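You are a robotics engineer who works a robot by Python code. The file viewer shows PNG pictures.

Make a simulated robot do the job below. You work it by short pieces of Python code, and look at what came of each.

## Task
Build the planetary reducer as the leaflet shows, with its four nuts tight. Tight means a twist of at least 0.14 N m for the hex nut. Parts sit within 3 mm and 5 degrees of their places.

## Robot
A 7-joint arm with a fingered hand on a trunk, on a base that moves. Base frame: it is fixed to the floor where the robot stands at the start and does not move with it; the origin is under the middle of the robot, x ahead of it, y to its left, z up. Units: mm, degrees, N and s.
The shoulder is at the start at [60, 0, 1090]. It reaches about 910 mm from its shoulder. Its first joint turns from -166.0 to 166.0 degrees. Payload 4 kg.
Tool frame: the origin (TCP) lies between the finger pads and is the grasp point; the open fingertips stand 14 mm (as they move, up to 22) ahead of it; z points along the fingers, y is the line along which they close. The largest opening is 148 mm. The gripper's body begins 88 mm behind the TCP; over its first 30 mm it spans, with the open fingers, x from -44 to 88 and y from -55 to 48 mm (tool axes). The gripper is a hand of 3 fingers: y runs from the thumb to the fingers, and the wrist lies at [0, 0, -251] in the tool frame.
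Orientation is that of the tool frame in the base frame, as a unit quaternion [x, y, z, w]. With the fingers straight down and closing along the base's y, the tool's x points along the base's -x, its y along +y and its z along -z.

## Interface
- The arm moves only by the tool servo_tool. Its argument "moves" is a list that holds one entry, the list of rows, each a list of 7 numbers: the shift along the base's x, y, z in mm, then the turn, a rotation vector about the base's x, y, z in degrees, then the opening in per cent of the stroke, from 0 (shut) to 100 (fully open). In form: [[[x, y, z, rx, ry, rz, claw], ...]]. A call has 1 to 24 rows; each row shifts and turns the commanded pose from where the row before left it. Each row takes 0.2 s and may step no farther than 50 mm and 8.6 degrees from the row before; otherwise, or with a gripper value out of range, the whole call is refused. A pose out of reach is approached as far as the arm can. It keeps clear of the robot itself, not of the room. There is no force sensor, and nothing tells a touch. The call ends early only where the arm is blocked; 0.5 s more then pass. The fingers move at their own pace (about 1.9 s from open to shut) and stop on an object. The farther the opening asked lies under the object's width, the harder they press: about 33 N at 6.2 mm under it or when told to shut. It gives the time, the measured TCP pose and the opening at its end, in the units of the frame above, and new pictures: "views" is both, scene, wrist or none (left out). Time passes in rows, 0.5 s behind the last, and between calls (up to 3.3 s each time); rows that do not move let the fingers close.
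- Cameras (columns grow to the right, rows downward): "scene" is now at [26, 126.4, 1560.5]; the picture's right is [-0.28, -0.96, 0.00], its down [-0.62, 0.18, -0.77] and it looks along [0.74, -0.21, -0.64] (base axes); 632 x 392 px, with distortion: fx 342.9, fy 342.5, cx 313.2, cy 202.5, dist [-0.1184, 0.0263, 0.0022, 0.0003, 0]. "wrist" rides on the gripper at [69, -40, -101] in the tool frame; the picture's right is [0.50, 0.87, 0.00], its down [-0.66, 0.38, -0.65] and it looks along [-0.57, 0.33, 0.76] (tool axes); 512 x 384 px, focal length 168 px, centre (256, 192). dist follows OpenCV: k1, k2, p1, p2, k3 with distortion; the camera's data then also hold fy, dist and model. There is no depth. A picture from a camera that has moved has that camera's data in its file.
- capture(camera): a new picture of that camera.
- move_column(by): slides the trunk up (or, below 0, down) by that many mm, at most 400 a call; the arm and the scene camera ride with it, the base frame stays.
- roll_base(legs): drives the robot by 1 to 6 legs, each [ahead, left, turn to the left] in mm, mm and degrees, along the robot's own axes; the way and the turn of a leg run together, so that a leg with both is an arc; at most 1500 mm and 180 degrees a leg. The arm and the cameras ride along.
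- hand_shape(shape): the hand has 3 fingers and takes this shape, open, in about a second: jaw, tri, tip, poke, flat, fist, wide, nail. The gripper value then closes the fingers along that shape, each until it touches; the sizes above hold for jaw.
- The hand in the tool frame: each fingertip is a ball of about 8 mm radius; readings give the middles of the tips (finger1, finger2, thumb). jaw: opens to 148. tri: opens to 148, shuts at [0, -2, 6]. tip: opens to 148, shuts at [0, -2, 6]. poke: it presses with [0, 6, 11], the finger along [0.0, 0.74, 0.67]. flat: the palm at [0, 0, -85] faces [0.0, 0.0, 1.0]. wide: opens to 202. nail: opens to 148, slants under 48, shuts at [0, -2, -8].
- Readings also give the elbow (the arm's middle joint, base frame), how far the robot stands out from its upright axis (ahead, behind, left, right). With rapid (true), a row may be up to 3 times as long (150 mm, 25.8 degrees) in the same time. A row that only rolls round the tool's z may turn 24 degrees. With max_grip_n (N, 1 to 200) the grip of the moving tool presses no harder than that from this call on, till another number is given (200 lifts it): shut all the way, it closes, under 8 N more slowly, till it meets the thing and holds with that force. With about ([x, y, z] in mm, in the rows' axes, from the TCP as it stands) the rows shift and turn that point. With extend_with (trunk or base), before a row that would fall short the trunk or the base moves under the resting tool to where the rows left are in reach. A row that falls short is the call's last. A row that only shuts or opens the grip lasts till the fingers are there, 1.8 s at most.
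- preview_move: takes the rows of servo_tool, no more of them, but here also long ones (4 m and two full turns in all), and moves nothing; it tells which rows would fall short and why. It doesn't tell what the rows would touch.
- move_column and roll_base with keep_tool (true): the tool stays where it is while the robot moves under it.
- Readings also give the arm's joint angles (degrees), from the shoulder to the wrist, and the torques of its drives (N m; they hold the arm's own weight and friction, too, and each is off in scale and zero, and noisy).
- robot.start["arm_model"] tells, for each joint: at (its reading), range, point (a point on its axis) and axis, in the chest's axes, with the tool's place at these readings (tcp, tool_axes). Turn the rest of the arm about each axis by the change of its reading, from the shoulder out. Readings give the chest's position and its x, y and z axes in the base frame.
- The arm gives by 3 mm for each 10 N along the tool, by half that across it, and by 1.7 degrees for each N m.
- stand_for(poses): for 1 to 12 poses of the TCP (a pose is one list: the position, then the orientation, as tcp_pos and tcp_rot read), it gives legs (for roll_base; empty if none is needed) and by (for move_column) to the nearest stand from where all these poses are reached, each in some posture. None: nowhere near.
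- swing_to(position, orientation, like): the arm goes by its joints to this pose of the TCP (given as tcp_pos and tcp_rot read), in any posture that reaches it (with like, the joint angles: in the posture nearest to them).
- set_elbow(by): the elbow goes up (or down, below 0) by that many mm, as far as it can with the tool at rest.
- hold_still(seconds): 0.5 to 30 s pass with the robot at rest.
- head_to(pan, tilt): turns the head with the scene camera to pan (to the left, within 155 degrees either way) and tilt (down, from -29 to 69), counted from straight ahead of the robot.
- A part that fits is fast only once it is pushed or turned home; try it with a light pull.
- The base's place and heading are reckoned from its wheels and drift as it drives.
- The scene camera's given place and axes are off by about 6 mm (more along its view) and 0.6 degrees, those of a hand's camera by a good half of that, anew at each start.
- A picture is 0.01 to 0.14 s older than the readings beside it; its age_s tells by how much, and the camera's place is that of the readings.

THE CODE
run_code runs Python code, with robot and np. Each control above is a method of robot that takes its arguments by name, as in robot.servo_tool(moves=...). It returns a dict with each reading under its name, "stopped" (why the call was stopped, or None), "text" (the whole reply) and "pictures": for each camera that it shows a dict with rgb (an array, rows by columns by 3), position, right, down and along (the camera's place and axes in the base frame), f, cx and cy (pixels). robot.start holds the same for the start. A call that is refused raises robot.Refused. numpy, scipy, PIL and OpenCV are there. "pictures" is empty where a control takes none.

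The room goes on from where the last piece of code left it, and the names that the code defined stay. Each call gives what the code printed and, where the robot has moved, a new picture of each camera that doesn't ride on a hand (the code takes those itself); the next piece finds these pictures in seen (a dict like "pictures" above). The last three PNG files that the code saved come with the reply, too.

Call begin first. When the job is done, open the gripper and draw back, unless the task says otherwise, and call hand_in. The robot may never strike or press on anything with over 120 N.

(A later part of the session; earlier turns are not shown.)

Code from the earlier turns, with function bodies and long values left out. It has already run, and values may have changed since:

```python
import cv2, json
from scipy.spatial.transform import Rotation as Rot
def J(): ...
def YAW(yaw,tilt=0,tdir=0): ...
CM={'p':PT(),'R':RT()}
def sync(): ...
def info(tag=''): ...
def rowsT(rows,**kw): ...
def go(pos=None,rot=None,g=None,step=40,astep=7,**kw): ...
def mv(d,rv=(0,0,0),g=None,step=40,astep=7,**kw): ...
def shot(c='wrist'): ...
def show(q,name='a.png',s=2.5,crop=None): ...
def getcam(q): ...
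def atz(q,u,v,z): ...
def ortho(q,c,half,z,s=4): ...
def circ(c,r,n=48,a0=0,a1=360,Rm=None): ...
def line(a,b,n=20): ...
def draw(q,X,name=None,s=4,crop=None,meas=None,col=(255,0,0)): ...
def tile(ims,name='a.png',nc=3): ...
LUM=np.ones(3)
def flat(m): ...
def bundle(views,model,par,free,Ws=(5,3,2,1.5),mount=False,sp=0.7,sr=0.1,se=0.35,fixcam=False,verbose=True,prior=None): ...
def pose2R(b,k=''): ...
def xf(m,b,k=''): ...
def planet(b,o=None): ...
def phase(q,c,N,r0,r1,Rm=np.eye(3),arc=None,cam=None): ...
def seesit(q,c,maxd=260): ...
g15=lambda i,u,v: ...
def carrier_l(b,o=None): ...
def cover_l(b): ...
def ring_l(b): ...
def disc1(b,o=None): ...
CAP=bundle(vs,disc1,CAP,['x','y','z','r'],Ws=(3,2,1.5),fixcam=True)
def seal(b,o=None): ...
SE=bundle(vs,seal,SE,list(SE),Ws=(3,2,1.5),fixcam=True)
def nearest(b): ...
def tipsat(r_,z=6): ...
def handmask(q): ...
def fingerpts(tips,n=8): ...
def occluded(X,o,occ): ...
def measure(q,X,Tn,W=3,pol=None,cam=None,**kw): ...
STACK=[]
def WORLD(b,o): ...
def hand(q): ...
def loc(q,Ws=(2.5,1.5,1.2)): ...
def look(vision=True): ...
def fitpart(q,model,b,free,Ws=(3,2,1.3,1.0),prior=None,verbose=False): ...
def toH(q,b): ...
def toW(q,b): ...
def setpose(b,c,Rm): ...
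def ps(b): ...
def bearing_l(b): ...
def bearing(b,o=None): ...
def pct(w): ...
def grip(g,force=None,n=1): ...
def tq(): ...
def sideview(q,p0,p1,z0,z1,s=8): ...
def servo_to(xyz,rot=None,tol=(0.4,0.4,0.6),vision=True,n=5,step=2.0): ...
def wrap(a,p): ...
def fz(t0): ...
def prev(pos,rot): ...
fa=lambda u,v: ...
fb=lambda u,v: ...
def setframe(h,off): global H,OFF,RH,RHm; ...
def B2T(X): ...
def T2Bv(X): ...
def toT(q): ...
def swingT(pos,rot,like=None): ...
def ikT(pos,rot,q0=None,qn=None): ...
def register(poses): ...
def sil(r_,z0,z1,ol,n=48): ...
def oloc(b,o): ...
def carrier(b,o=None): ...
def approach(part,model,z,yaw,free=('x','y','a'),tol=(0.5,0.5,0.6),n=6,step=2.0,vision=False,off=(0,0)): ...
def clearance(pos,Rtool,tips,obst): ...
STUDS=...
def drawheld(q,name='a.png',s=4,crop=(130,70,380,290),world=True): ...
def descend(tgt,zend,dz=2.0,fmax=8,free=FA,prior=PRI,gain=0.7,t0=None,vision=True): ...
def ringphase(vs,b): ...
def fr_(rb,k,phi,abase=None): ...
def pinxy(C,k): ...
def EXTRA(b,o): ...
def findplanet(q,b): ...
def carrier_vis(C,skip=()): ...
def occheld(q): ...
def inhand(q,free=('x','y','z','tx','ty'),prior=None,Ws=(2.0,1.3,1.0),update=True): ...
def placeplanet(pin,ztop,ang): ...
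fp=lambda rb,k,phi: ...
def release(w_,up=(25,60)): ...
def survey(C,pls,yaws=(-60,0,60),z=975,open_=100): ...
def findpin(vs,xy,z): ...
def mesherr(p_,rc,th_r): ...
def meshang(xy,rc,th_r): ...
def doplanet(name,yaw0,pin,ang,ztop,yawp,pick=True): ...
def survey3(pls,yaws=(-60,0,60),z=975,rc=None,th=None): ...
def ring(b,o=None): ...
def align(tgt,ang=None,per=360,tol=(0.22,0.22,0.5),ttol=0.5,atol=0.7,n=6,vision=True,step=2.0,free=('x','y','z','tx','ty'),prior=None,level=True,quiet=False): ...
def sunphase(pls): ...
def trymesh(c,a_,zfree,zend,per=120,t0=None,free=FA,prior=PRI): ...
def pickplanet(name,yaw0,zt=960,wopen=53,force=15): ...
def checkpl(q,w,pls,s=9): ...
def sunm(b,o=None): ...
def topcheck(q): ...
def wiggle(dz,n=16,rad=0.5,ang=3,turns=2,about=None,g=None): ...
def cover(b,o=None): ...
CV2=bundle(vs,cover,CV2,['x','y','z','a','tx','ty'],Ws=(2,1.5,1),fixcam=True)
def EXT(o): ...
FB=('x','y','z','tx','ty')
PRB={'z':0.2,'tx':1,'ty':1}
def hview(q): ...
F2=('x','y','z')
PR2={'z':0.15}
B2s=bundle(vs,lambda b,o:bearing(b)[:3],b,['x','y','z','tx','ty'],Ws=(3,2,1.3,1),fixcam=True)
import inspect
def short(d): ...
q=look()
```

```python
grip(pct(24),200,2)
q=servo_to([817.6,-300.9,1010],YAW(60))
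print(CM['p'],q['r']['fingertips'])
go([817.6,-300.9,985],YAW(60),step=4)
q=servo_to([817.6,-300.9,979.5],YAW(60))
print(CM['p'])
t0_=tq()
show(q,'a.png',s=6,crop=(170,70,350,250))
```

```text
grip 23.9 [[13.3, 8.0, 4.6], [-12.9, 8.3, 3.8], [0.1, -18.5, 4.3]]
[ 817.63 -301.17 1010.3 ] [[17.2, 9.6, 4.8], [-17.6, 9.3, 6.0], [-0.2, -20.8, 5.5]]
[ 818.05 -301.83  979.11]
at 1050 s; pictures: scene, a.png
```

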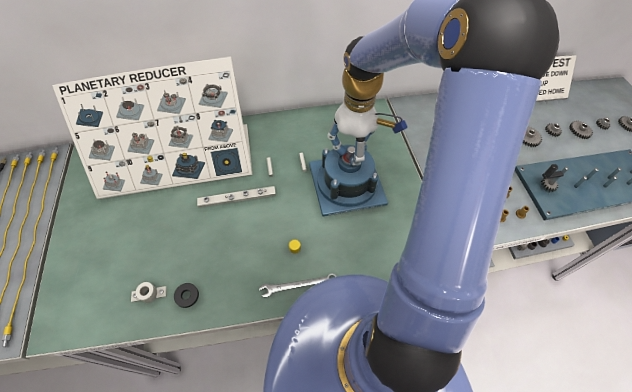

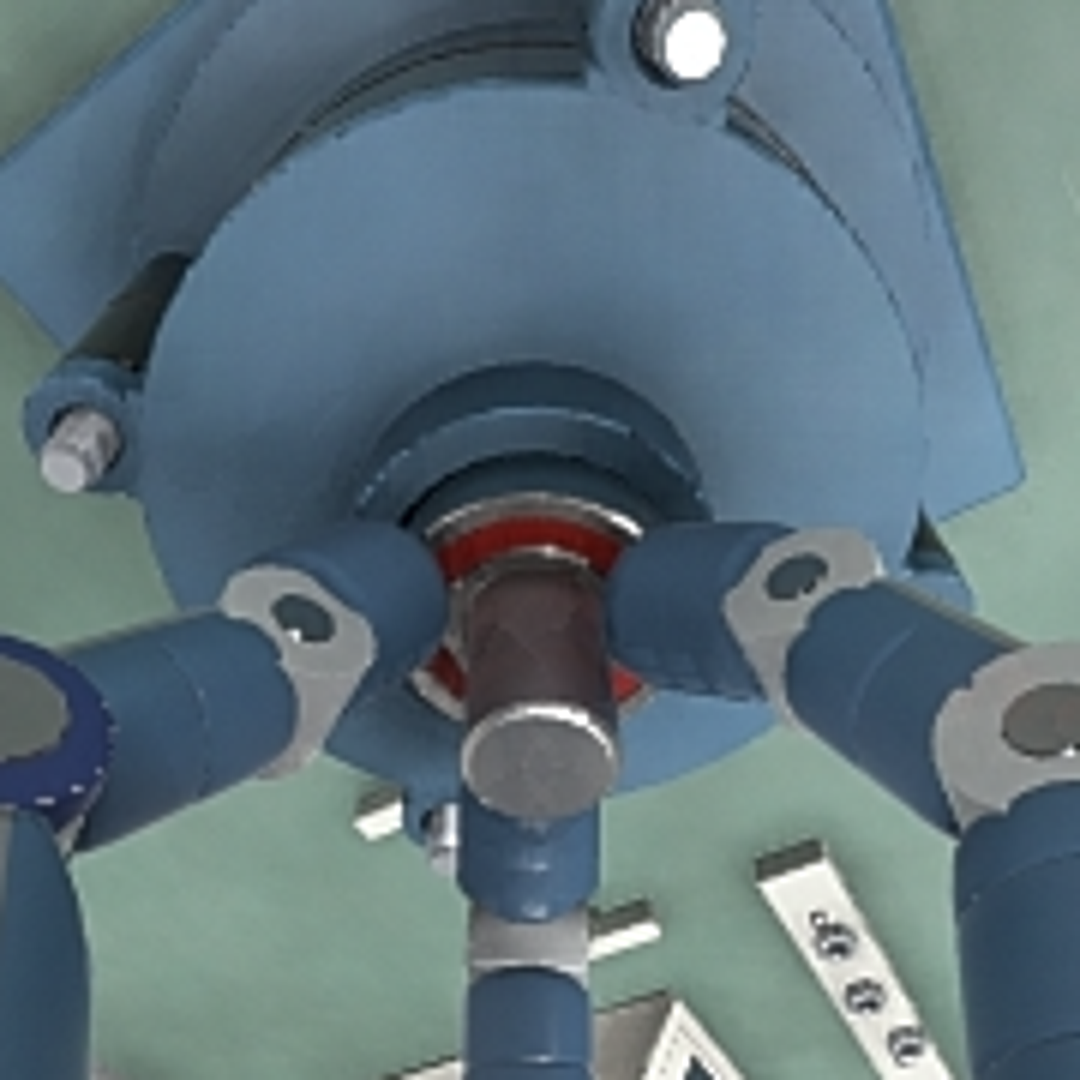

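```python
def bfit(q,b0,free=('x','y','z')):
    q['occ']=[(817.5,-300.85,10.5,b0['z']+0.5,989)]
    return fitpart(q,bearing,dict(b0),free,prior={'x':0.5,'y':0.5})
Bc=dict(B2s)
for k in range(6):
    e=np.array([817.9,-300.9])-CM['p'][:2]
    mv([0.5*e[0],0.5*e[1],-1.2],step=1.2)
    q=look();f=fz(t0_)
    try:
        b=bfit(q,Bc); print(k,CM['p'],f[:3],[round(float(b[k_]),2) for k_ in 'xyz'],q['r']['fingertips'])
    except Exception as ex: print(k,CM['p'],f[:3],ex)
    if f[2]>6: break
show(q,'a.png',s=6,crop=(170,70,350,250))
```

```text
0 [ 818.39 -301.67  977.85] [1.19 0.07 0.93] [817.46, -301.17, 961.13] [[17.2, 9.6, 4.8], [-17.6, 9.3, 6.0], [-0.2, -20.8, 5.5]]
1 [ 818.53 -300.93  977.45] [1.28 0.52 0.97] [817.11, -300.96, 960.97] [[17.2, 9.6, 4.8], [-17.6, 9.3, 6.0], [-0.2, -20.8, 5.5]]
2 [ 818.41 -301.02  976.21] [-0.72 -0.14  2.15] [817.46, -301.2, 960.8] [[16.8, 9.1, 5.4], [-17.6, 9.3, 6.0], [-0.2, -20.8, 5.5]]
3 [ 817.57 -299.67  975.16] [ 1.53  0.29 -0.23] [817.16, -300.79, 961.29] [[18.6, 11.2, 6.6], [-17.6, 9.3, 6.0], [-0.2, -20.8, 5.5]]
4 [ 817.6  -300.77  973.87] [-0.37 -0.05  1.32] [817.3, -300.82, 961.0] [[17.0, 9.9, 5.9], [-17.6, 9.3, 6.0], [-0.2, -20.8, 5.5]]
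5 [ 817.5  -301.72  972.25] [-0.1  -0.14  1.94] [817.23, -300.79, 960.45] [[17.0, 9.9, 5.9], [-17.6, 9.3, 6.0], [-0.2, -20.8, 5.5]]
at 1055 s; pictures: scene, a.png
```

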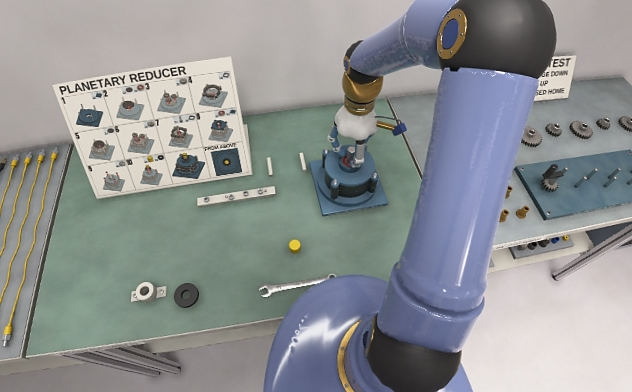

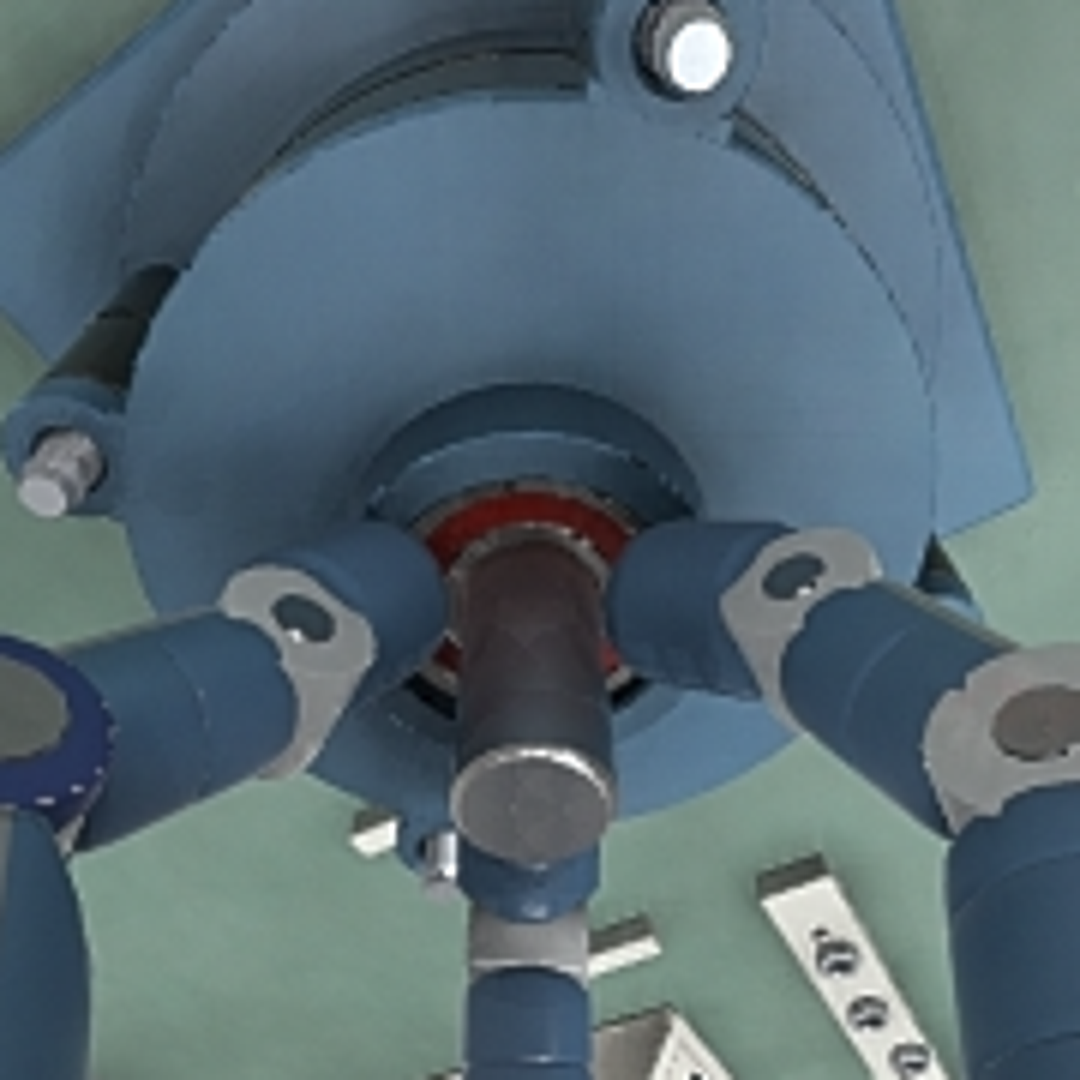

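```python
grip(pct(70),200,2)
mv([0,0,15],step=5)
q1=look()
go(None,YAW(-30),astep=20)
q2=look()
for z0 in (947,949,951):
    b=dict(B2s);b.update(x=817.7,y=-301,z=z0,tx=0,ty=0)
    for q in (q1,q2): q['occ']=[(817.5,-300.85,10.5,z0+0.5,989)]
    b1=fitpart(q1,bearing,dict(b),('x','y','z'));b2=fitpart(q2,bearing,dict(b),('x','y','z'))
    print(z0,[round(float(b1[k]),2) for k in 'xyz'],[round(float(b2[k]),2) for k in 'xyz'])
from PIL import Image
ims=[]
for q,b in ((q1,b1),(q2,b2)):
    X=np.vstack([circ([b['x'],b['y'],b['z']],b['ro'],24),circ([817.76,-301,951.2],21.7,24),circ([817.76,-301,951.2],27.7,24)])
    ims.append(draw(q,X,None,s=8,crop=(200,100,320,220)))
tile(ims,'a.png',2)
```

```text
grip 67.6 [[36.3, 20.7, 6.2], [-36.6, 21.1, 6.4], [-0.1, -41.9, 6.2]]
947 [817.69, -300.28, 946.96] [818.0, -301.0, 947.05]
949 [817.6, -300.41, 947.03] [817.94, -300.95, 947.08]
951 [817.6, -300.4, 947.02] [817.94, -300.95, 947.09]
Traceback (most recent call last):
  File "code112", line 15, in <module>
    ims.append(draw(q,X,None,s=8,crop=(200,100,320,220)))
               ~~~~^^^^^^^^^^^^^^^^^^^^^^^^^^^^^^^^^^^^^
  File "code28", line 68, in draw
    for u,v in pp:
        ^^^
ValueError: too many values to unpack (expected 2)
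at 1059 s; pictures: scene
```

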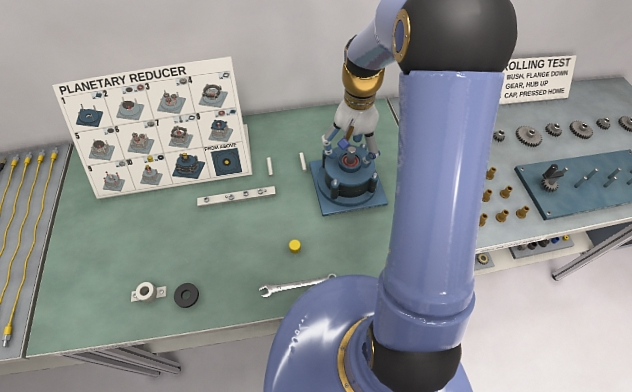

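```python
ims=[]
for q,b in ((q1,b1),(q2,b2)):
    X=np.vstack([circ([b['x'],b['y'],b['z']],b['ro'],24)[0],circ([817.76,-301,951.2],21.7,24)[0],circ([817.76,-301,951.2],27.7,24)[0]])
    ims.append(draw(q,X,None,s=8,crop=(200,100,320,220)))
tile(ims,'a.png',2)
```

```text
at 1059 s; pictures: a.png
```

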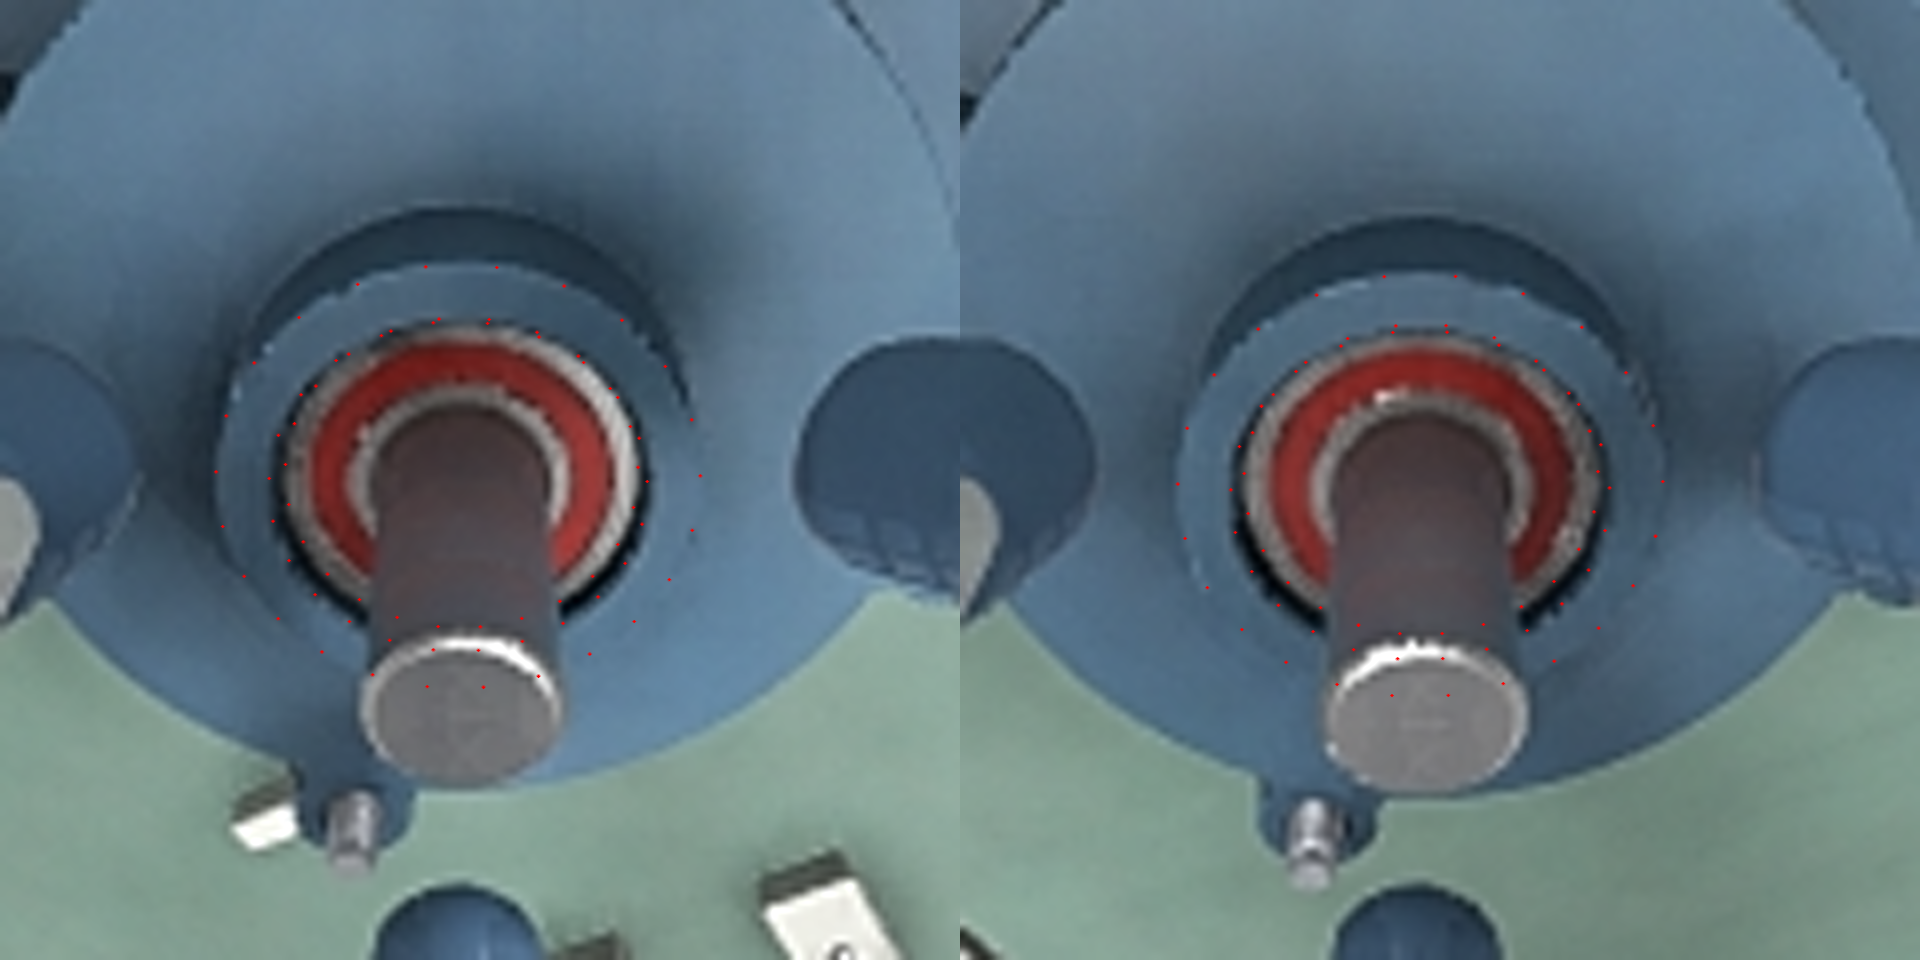

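```python
mv([0,0,55],step=12)
go([822,-160,1035],YAW(0),g=pct(55),step=30)
go([822,-58,940],YAW(0),step=20)
qa=look(False)
print(CM['p'])
go([822,-58,905],YAW(0),step=10)
qb=look(False)
print(CM['p'])
show(qb,'a.png',s=3.5)
```

```text
[822.73 -58.   938.72]
[820.51 -58.13 906.86]
at 1065 s; pictures: scene, a.png
```

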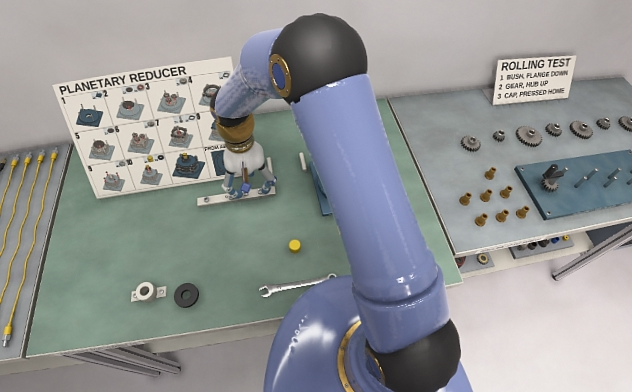

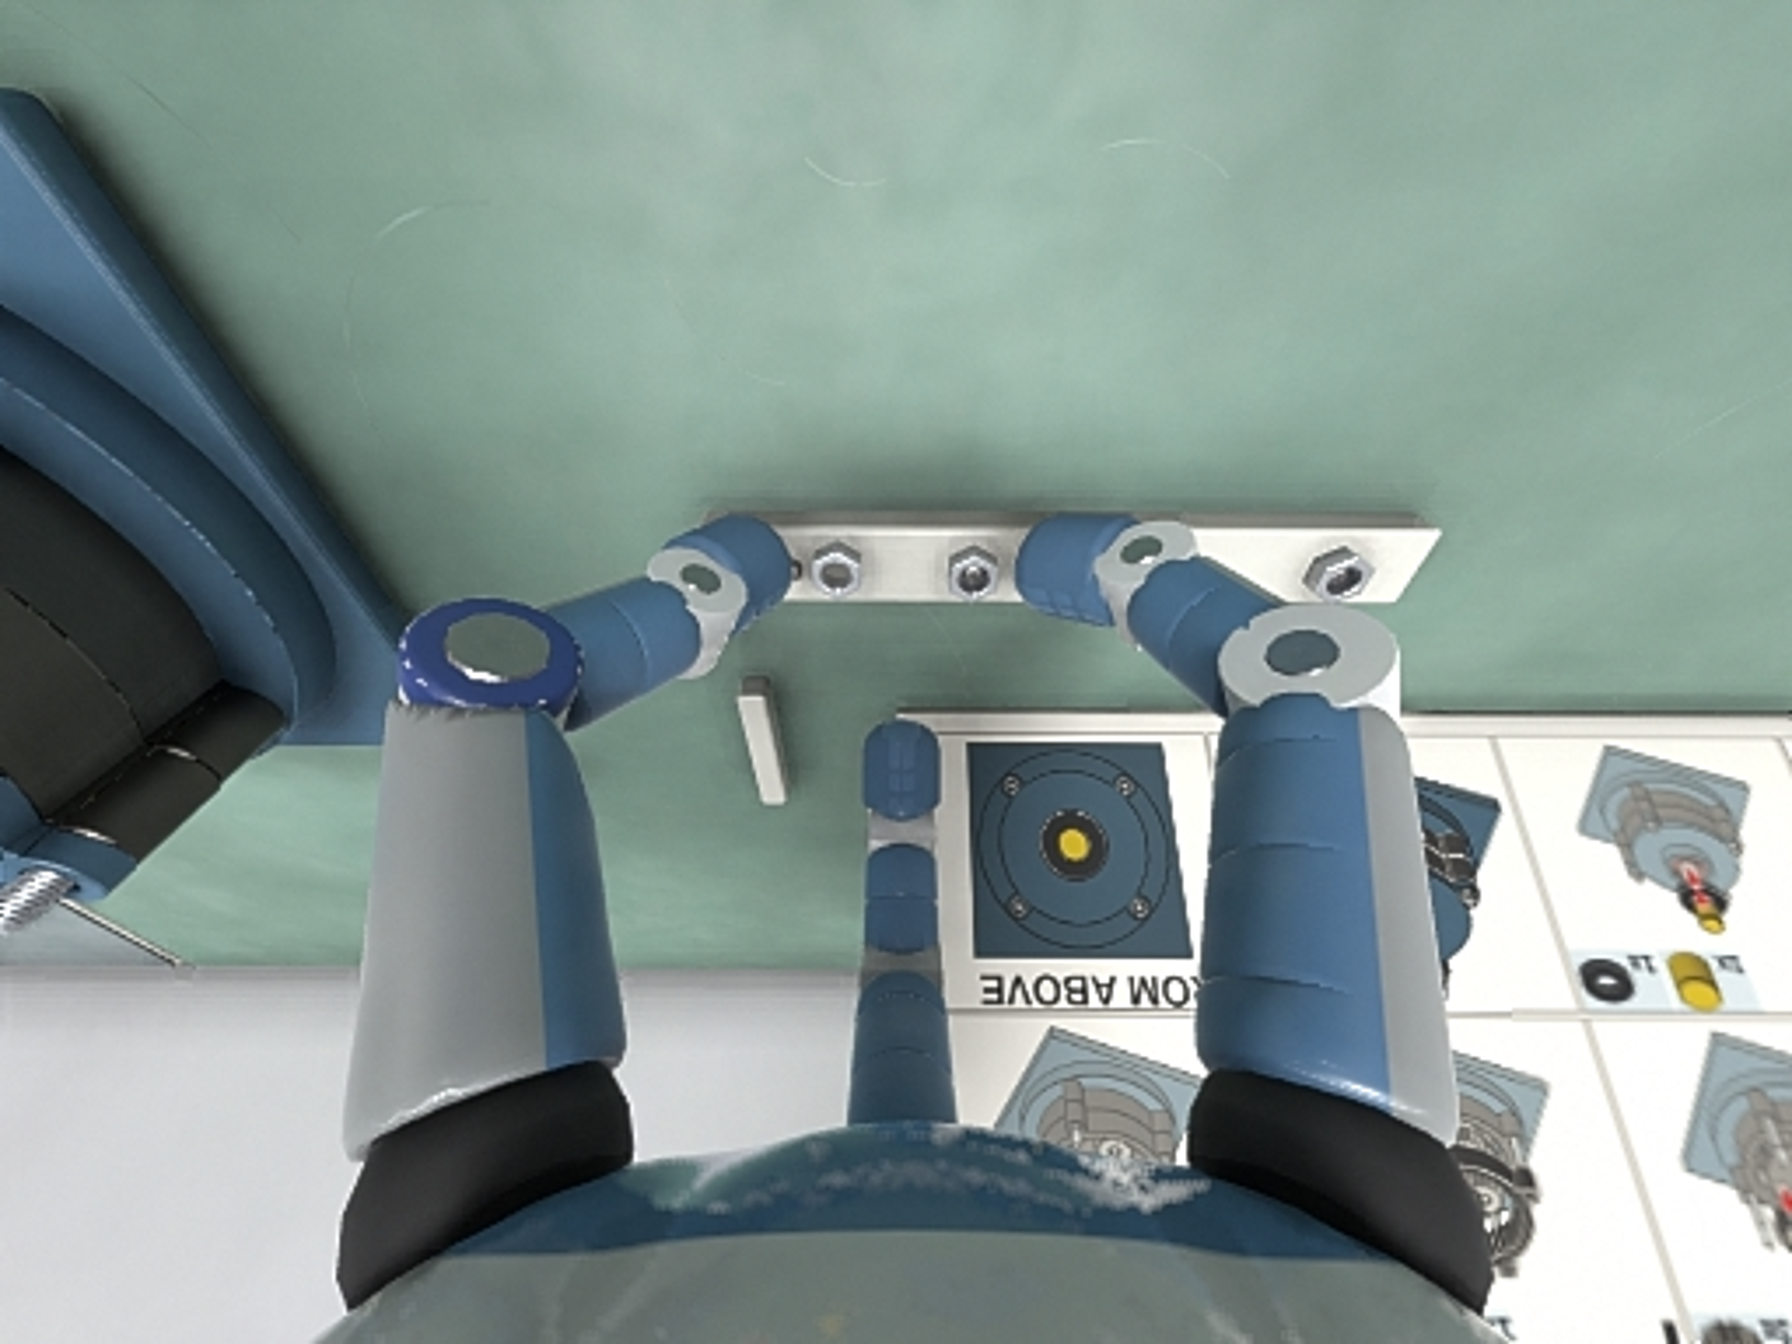

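```python
go([822,-80,895],YAW(0),step=10);qc=look(False)
go([822,-38,895],YAW(0),step=15);qd=look(False)
go([822,5,895],YAW(0),step=15);qe=look(False)
go([822,60,895],YAW(0),step=15);qf=look(False)
ims=[cv2.resize(q['rgb'][125:205,216:296],None,fx=12,fy=12,interpolation=cv2.INTER_CUBIC) for q in (qc,qd,qe,qf)]
tile(ims,'a.png',2)
```

```text
at 1069 s; pictures: scene, a.png
```

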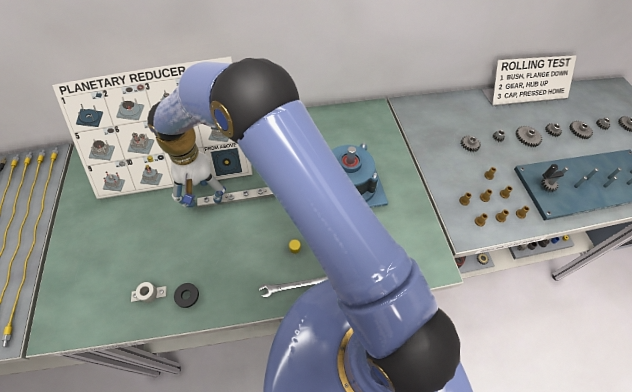

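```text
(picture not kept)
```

```python
def nutl(b,vis,bot=True,hole=True,polbg=0):
    R_=b['af']/np.sqrt(3);h=b['h'];out=[]
    V=[np.array([R_*np.cos(np.radians(60*k)),R_*np.sin(np.radians(60*k)),0]) for k in range(7)]
    dn=np.array([0,0,-h])
    for k in range(6):
        a_,c_=V[k]*0.85+V[k+1]*0.15,V[k]*0.15+V[k+1]*0.85
        if vis[k]>0.12:
            out.append(line(a_,c_,4)+(-LUM,'t'))
            if bot: out.append(line(a_+dn,c_+dn,4)+(polbg*LUM,'b'))
        else: out.append(line(a_,c_,4)+(0*LUM,'s'))
        v0=vis[k-1]>0;v1=vis[k]>0
        if v0!=v1:
            p_,p2=V[k]+0.25*dn,V[k]+0.85*dn
            out.append((line(p_,p2,3) if v1 else line(p2,p_,3))+(polbg*LUM,'v'))
    if hole: out.append(circ([0,0,0],b['rh'],14)+(LUM,'h'))
    return out
def nutvis(b,o):
    ol=pose2R(b).T@(np.array(o)-[b['x'],b['y'],b['z']]);ol=ol/np.linalg.norm(ol)
    return [ol@[np.cos(np.radians(60*k+30)),np.sin(np.radians(60*k+30)),0]-b['af']/2/150 for k in range(6)]
def nutmodel(b0,views,**kw):
    os_=[getcam(q)[0] for q in views];vs=[nutvis(b0,o) for o in os_]
    def m(b,o=None):
        i=0 if o is None else int(np.argmin([np.linalg.norm(o-x) for x in os_]))
        return xf(nutl(b,vs[i],**kw),b)
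    return m
def barm(b,o=None):
    z=b['z'];w=b['w']/2;L=b['L']/2
    return xf([line([-w,L-4,0],[-w,-L+4,0],60)+(-LUM,'near'),line([w,-L+4,0],[w,L-4,0],60)+(-LUM,'far'),line([w-2,L,0],[-w+2,L,0],8)+(-LUM,'e'),line([-w+2,-L,0],[w-2,-L,0],8)+(-LUM,'e')],b)
for z in (855,857,859,861): print(z,atz(qc,216+570/12,125+520/12,z+6.5),atz(qd,216+510/12,125+545/12,z+6.5),atz(qc,216+500/12,125+358/12,z),atz(qc,216+500/12,125+617/12,z))
vs=[qa,qb,qc,qd,qe,qf]
BAR=bundle(vs,barm,dict(x=823.5,y=-13,z=857,a=0.,w=22,L=196),['x','y','z','a','w','L'],Ws=(4,3,2,1.3),fixcam=True)
NUT=[]
for (x,y),v_ in zip([(824,-76),(824,-38),(820,-1),(824,62)],[[qa,qb,qc],[qa,qb,qd],[qa,qe,qf],[qb,qf,qe]]):
    b=dict(x=x,y=y,z=BAR['z']+6.5,a=0.,af=13,h=6.5,rh=4.1)
    b=bundle(v_,nutmodel(b,v_,polbg=1),b,['x','y'],Ws=(3,2),fixcam=True,verbose=False)
    b=bundle(v_,nutmodel(b,v_,polbg=1),b,['x','y','z','a','af','h','rh'],Ws=(1.5,1.2,1),fixcam=True);NUT.append(b)
ims=[]
for q,b in zip((qc,qd,qe,qf),NUT):
    X=np.vstack([flat(nutmodel(b,[q])(b))[0],flat(barm(BAR))[0]])
    ims.append(draw(q,X,None,s=16,crop=(226,140,286,190)))
tile(ims,'a.png',2)
```

```text
855 [826.88 -74.21 861.5 ] [827.83 -37.8  861.5 ] [816.61 -79.64 855.  ] [840.77 -79.45 855.  ]
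857 [825.57 -74.31 863.5 ] [826.49 -37.85 863.5 ] [815.51 -79.66 857.  ] [839.32 -79.47 857.  ]
859 [824.26 -74.41 865.5 ] [825.15 -37.89 865.5 ] [814.41 -79.68 859.  ] [837.87 -79.49 859.  ]
861 [822.95 -74.51 867.5 ] [823.8  -37.94 867.5 ] [813.32 -79.69 861.  ] [836.42 -79.5  861.  ]
x=823.13(0.12) y=-13.80(0.09) z=861.56(0.20) a=0.49(0.03) w=23.39(0.08) L=199.03(0.38) | n,med [88.5  0.3]
x=821.22(0.45) y=-75.25(0.08) z=871.13(0.77) a=-2.58(1.94) af=12.94(0.18) h=5.49(0.40) rh=4.29(0.12) | n,med [52.    0.29]
x=824.34(0.49) y=-38.53(0.10) z=867.07(0.81) a=-0.76(2.00) af=13.55(0.17) h=5.60(0.41) rh=4.24(0.12) | n,med [49.33  0.33]
x=818.27(0.18) y=-1.80(0.09) z=868.14(0.34) a=2.71(2.17) af=12.54(0.18) h=5.86(0.35) rh=4.38(0.13) | n,med [41.    0.19]
x=823.32(0.17) y=61.36(0.11) z=868.26(0.21) a=0.52(2.17) af=13.21(0.17) h=6.10(0.34) rh=4.18(0.14) | n,med [33.67  0.19]
at 1069 s; pictures: a.png
```

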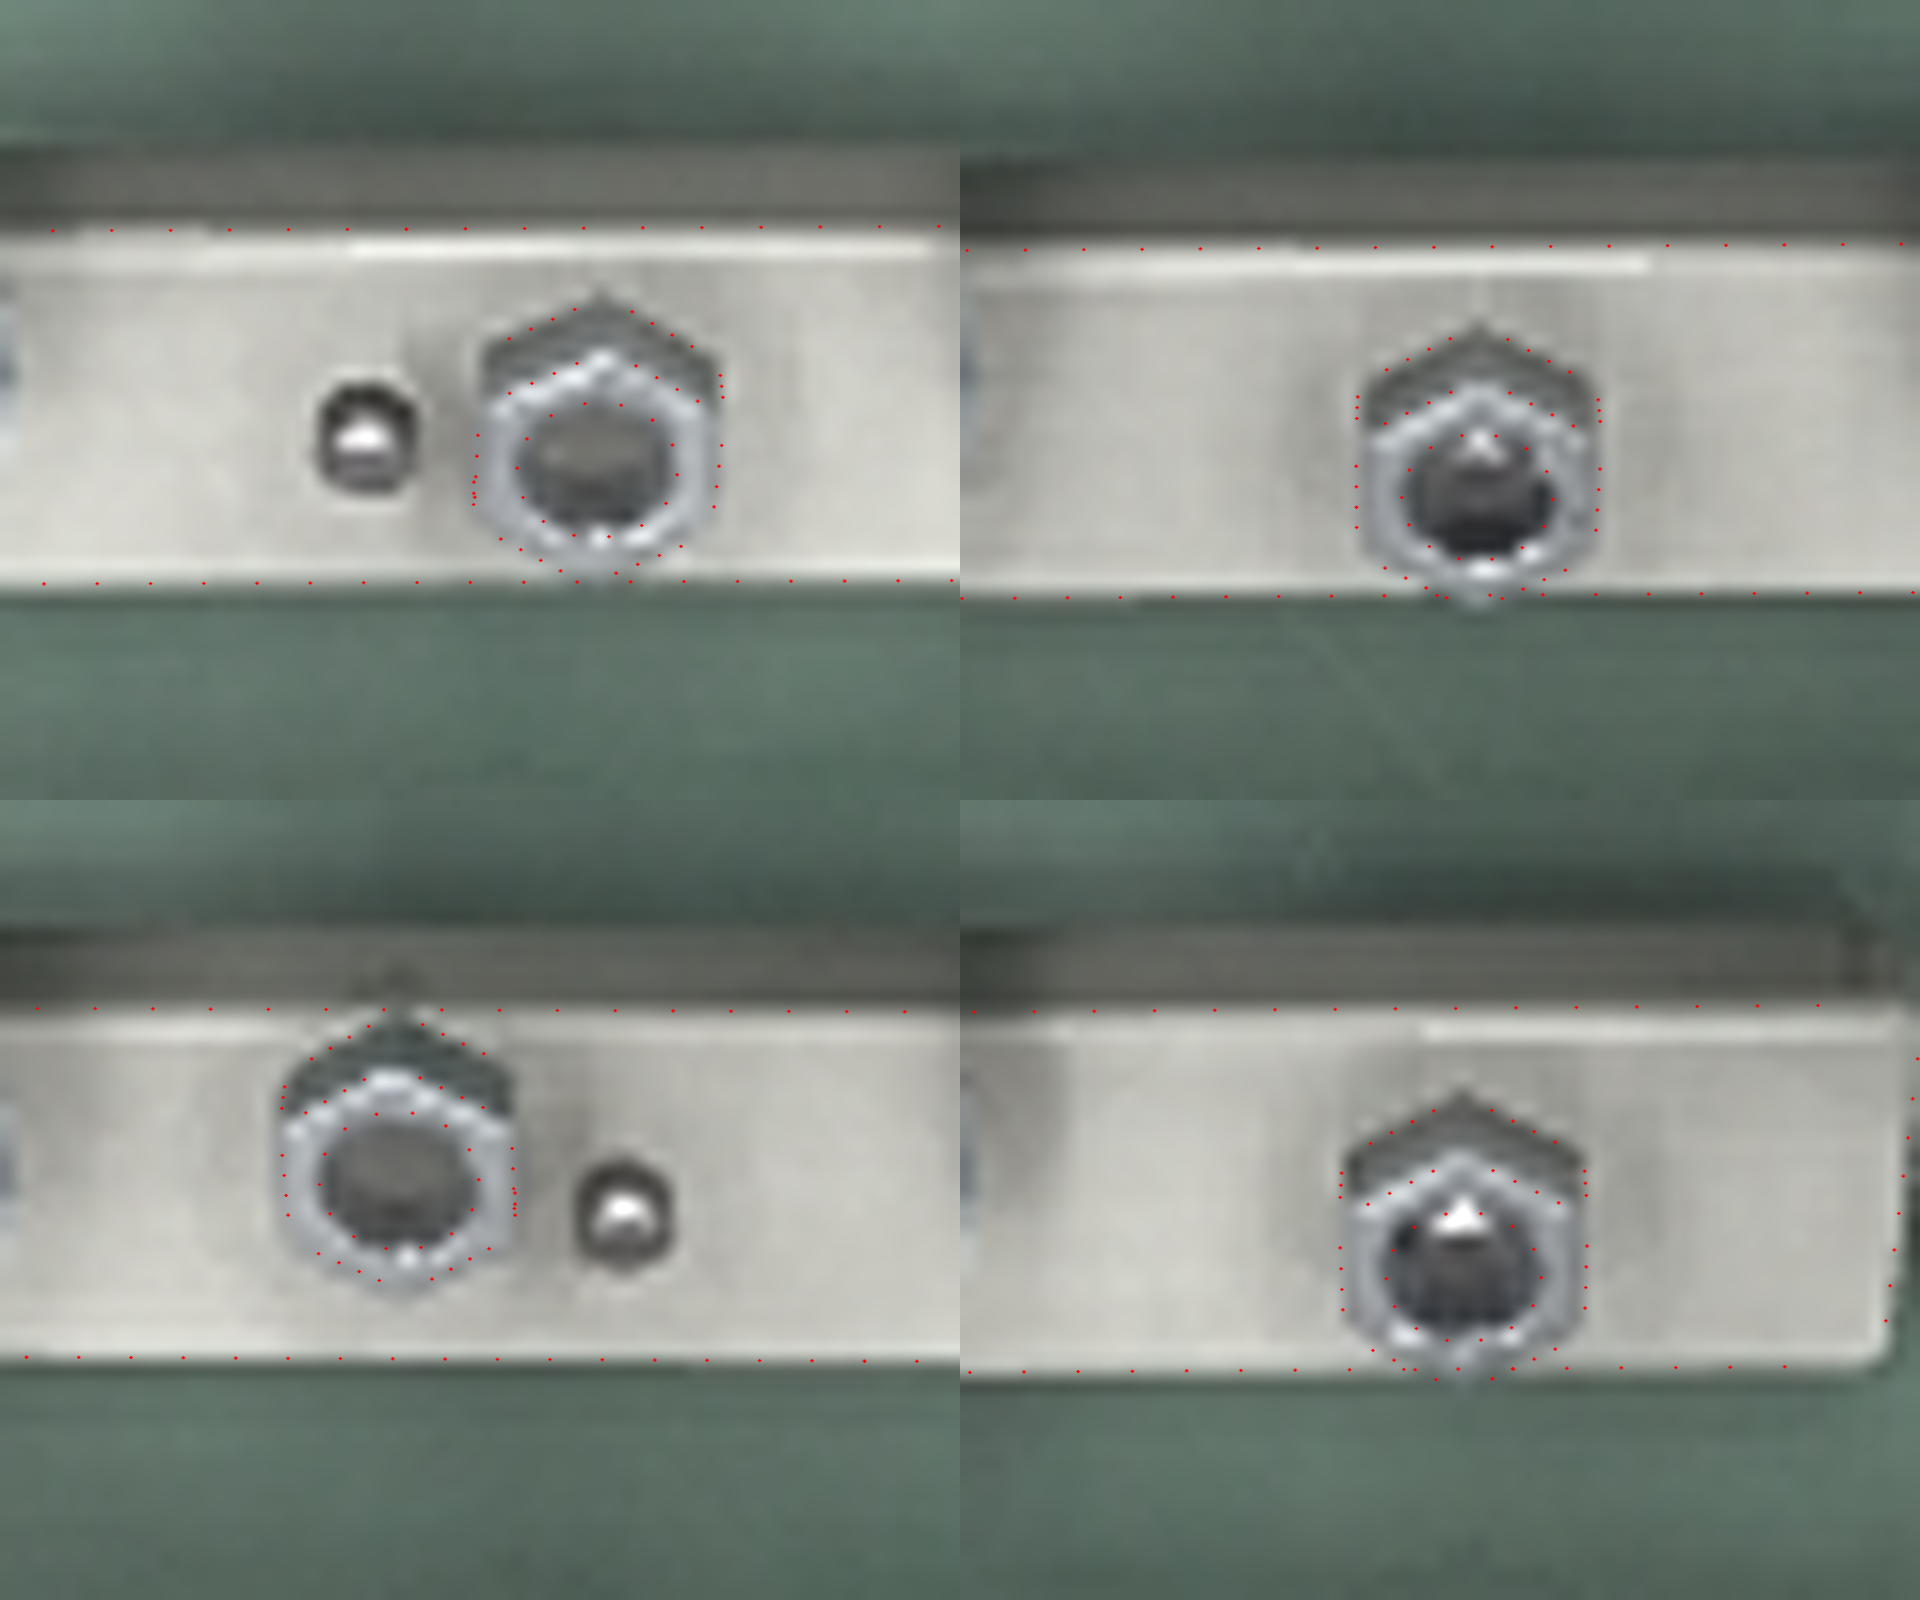

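```python
go([823,-75,895],YAW(0),step=20)
vs=[]
for yw in (50,-30,-100,-150,-30):
    go([823,-75,890],YAW(yw),astep=15);vs.append(look(False));print(CM['p'],J()[6])
def barnut(b,o=None):
    bb={k[1:]:v for k,v in b.items() if k.startswith('B')}
    return barm(bb)+NM(b,o)
b=dict(x=823,y=-75.3,z=867.5,a=0.,af=13,h=6.3,rh=4.2,**{'B'+k:v for k,v in BAR.items()})
NM=nutmodel(b,vs,polbg=1)
b=bundle(vs,barnut,b,['x','y','z','Bx','By','Bz'],Ws=(3,2),verbose=False)
NM=nutmodel(b,vs,polbg=1)
b=bundle(vs,barnut,b,['x','y','z','a','af','h','rh','Bx','By','Bz','Ba','Bw'],Ws=(1.5,1.2,1))
for q in vs: print(q['D'])
ims=[draw(q,flat(barnut(b,getcam(q)[0]))[0],None,s=10,crop=(226,140,286,200)) for q in vs]
tile(ims,'a.png',3)
N0=b
```

```text
[823.08 -76.02 890.24] -69.8
[824.5  -73.8  890.94] -4.9
[821.57 -75.63 889.37] 50.8
[822.81 -75.36 891.04] 90.9
[823.78 -75.92 890.18] -5.1
x=823.28(0.32) y=-75.36(0.32) z=867.72(0.36) a=-2.02(1.66) af=12.51(0.10) h=6.25(0.23) rh=4.40(0.07) Bx=823.89(0.32) By=-13.45(0.33) Bz=861.00(0.34) Ba=0.49(0.06) Bw=23.50(0.05) | n,med [172.4    0.13]
[-0.02  0.39  0.16 -0.01 -0.01 -0.07]
[-0.32  0.03 -0.03 -0.04  0.02  0.08]
[ 0.47 -0.18 -0.03 -0.   -0.    0.06]
[-0.04 -0.1  -0.09 -0.04  0.05 -0.03]
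[-0.09 -0.14 -0.    0.03  0.03 -0.04]
at 1078 s; pictures: scene, a.png
```

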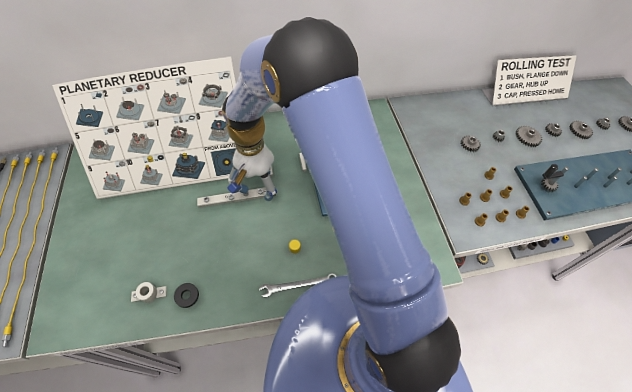

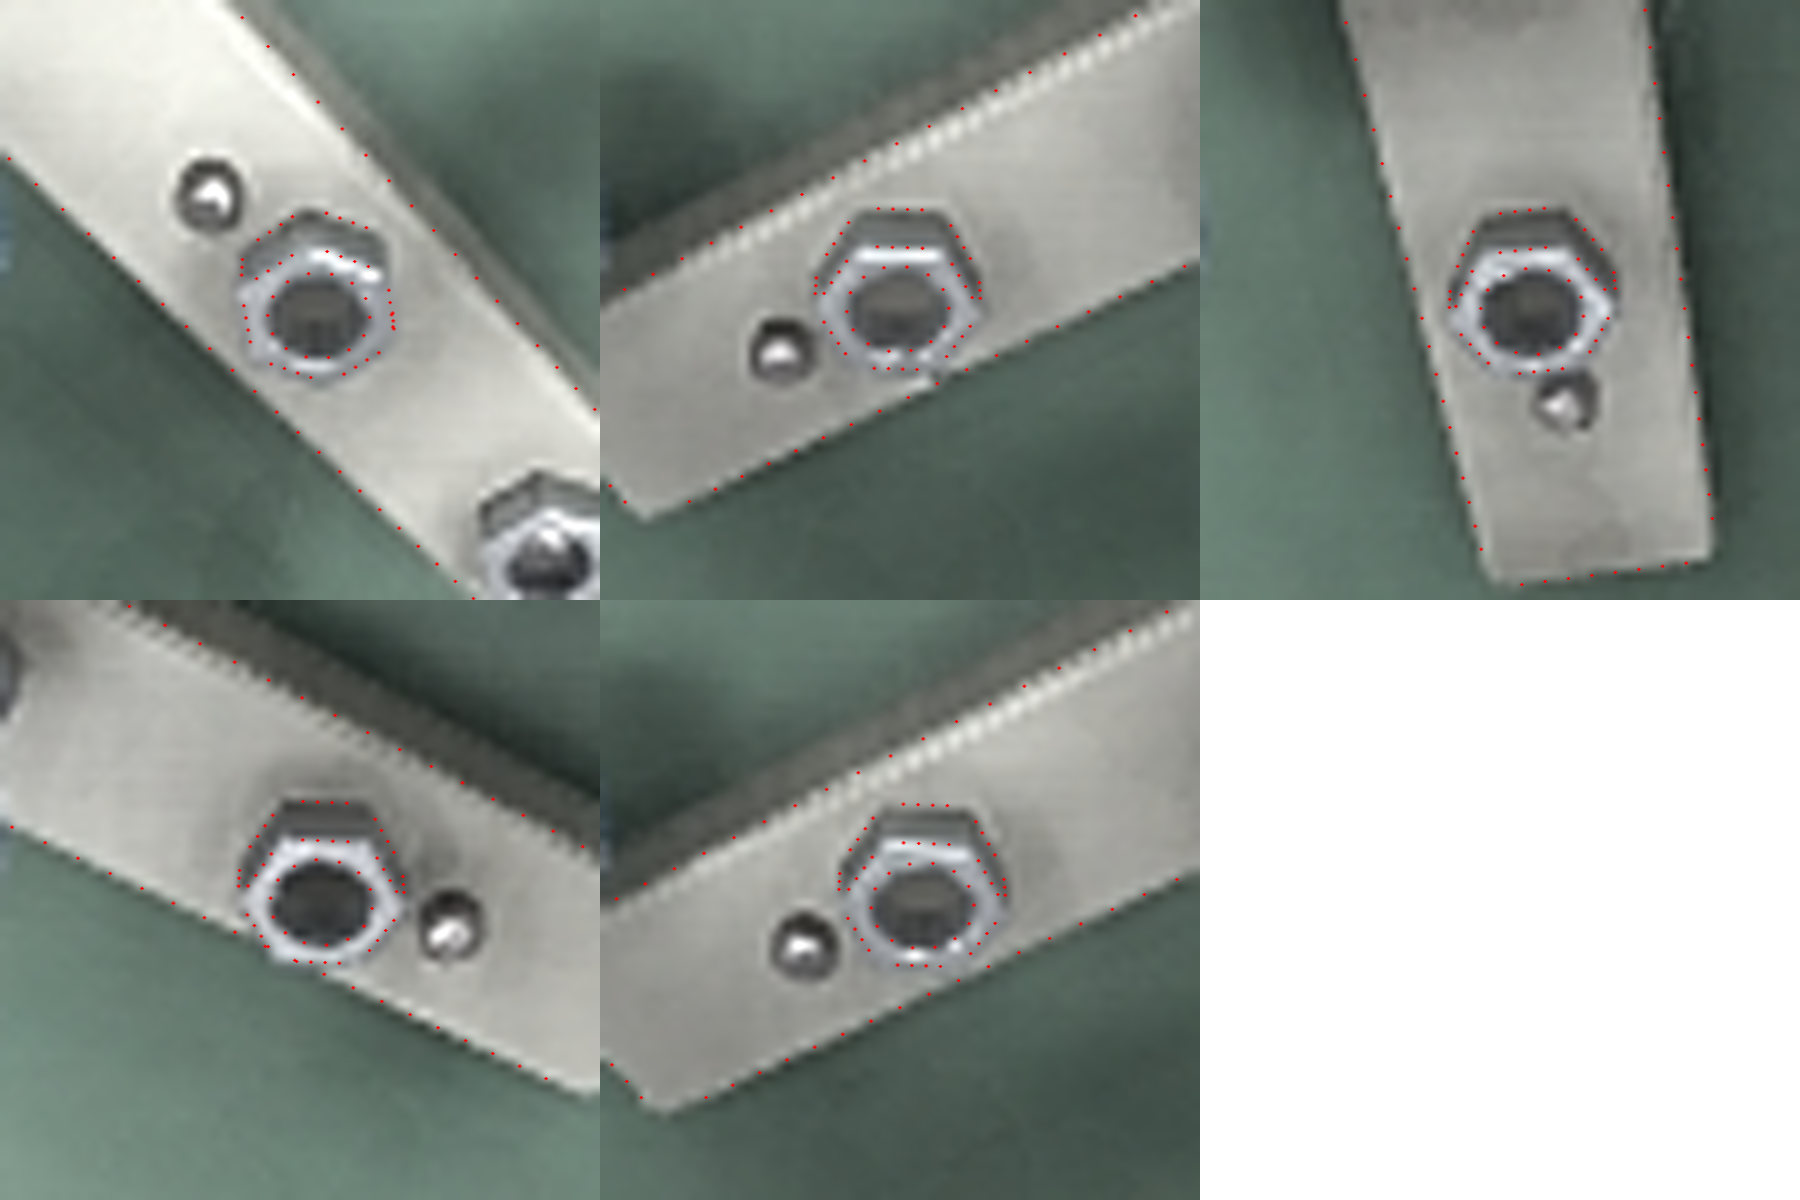

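```python
BAR.update(x=N0['Bx'],y=N0['By'],z=N0['Bz'],a=N0['Ba'],w=N0['Bw'])
NB=dict(af=12.6,h=6.3,rh=4.35,a=0.,z=867.7)
NUT=[dict(NB,x=823.3,y=-75.4),dict(NB,x=824.1,y=-38.5),dict(NB,x=818.9,y=-1.8),dict(NB,x=823.9,y=61.4)]
def nutfit(q,b,free=('x','y'),Ws=(2.5,1.5,1.0),prior=None,**kw):
    return fitpart(q,nutmodel(b,[q],**kw),b,list(free),Ws=Ws,prior=prior)
def barlook():
    q=shot();q['occ']=None
    bundle([q],barm,BAR,[],Ws=(2.5,1.5,1.2),verbose=False,sp=0.5,sr=0.05)
    CM['p']=q['tool'][0].copy();CM['R']=Rot.from_matrix(q['tool'][1]);return q
def nutapproach(nb,z,yaw,tol=(0.4,0.4,0.4),n=7):
    for i in range(n+1):
        q=barlook();b=nutfit(q,nb,polbg=1);tgt=np.array([b['x'],b['y'],z]);e=tgt-CM['p']
        rot=YAW(yaw);er=(rot*CM['R'].inv()).as_rotvec(degrees=True)
        print('  ',i,e.round(2),er.round(2),'nut %.2f %.2f'%(b['x'],b['y']))
        if ((np.abs(e)<tol).all() and np.linalg.norm(er)<0.6) or i==n: break
        e=np.where(np.abs(e)<1.5,0.7*e,e)
        mv(e,er,step=2 if np.linalg.norm(e)<25 else 6,astep=3)
    return q,b
grip(pct(23),200,2)
q,b=nutapproach(NUT[0],884,-30,tol=(0.8,0.8,1))
t0_=tq()
q,b=nutapproach(NUT[0],876.0,-30)
print(fz(t0_),q['r']['fingertips'])
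draw(q,flat(nutmodel(b,[q])(b))[0],'a.png',s=12,crop=(206,120,306,220));
```

```text
grip 22.3 [[15.5, 9.2, 5.0], [-15.4, 8.7, 4.9], [0.0, -19.2, 6.3]]
   0 [-0.17  0.57 -5.76] [-0.18  0.23 -0.09] nut 823.36 -74.93
   1 [-0.18  0.43 -0.27] [ 0.26 -0.36 -0.08] nut 823.40 -75.28
   0 [-0.17  0.43 -8.28] [ 0.26 -0.36 -0.08] nut 823.41 -75.28
   1 [-0.36 -1.04  0.62] [-0.17  0.13 -0.14] nut 823.53 -75.12
   2 [-0.14 -0.99  0.66] [-0.2   0.15 -0.14] nut 823.58 -75.10
   3 [ 1.39  0.53 -0.84] [0.29 0.08 0.34] nut 823.32 -75.27
   4 [ 0.14  0.2  -0.71] [-0.25 -0.35 -0.06] nut 823.50 -75.12
   5 [-0.38 -0.    1.05] [ 0.29  0.05 -0.21] nut 823.52 -74.71
   6 [-0.23 -0.19  0.75] [-0.12  0.12  0.36] nut 823.62 -75.48
   7 [-0.23  1.    0.15] [-0.19  0.15 -0.18] nut 823.62 -75.64
[-1.95 -1.42  0.34  0.41 -0.53 -0.02] [[16.2, 10.4, 6.3], [-16.9, 9.9, 6.2], [-0.4, -20.0, 5.7]]
at 1085 s; pictures: scene, a.png
```

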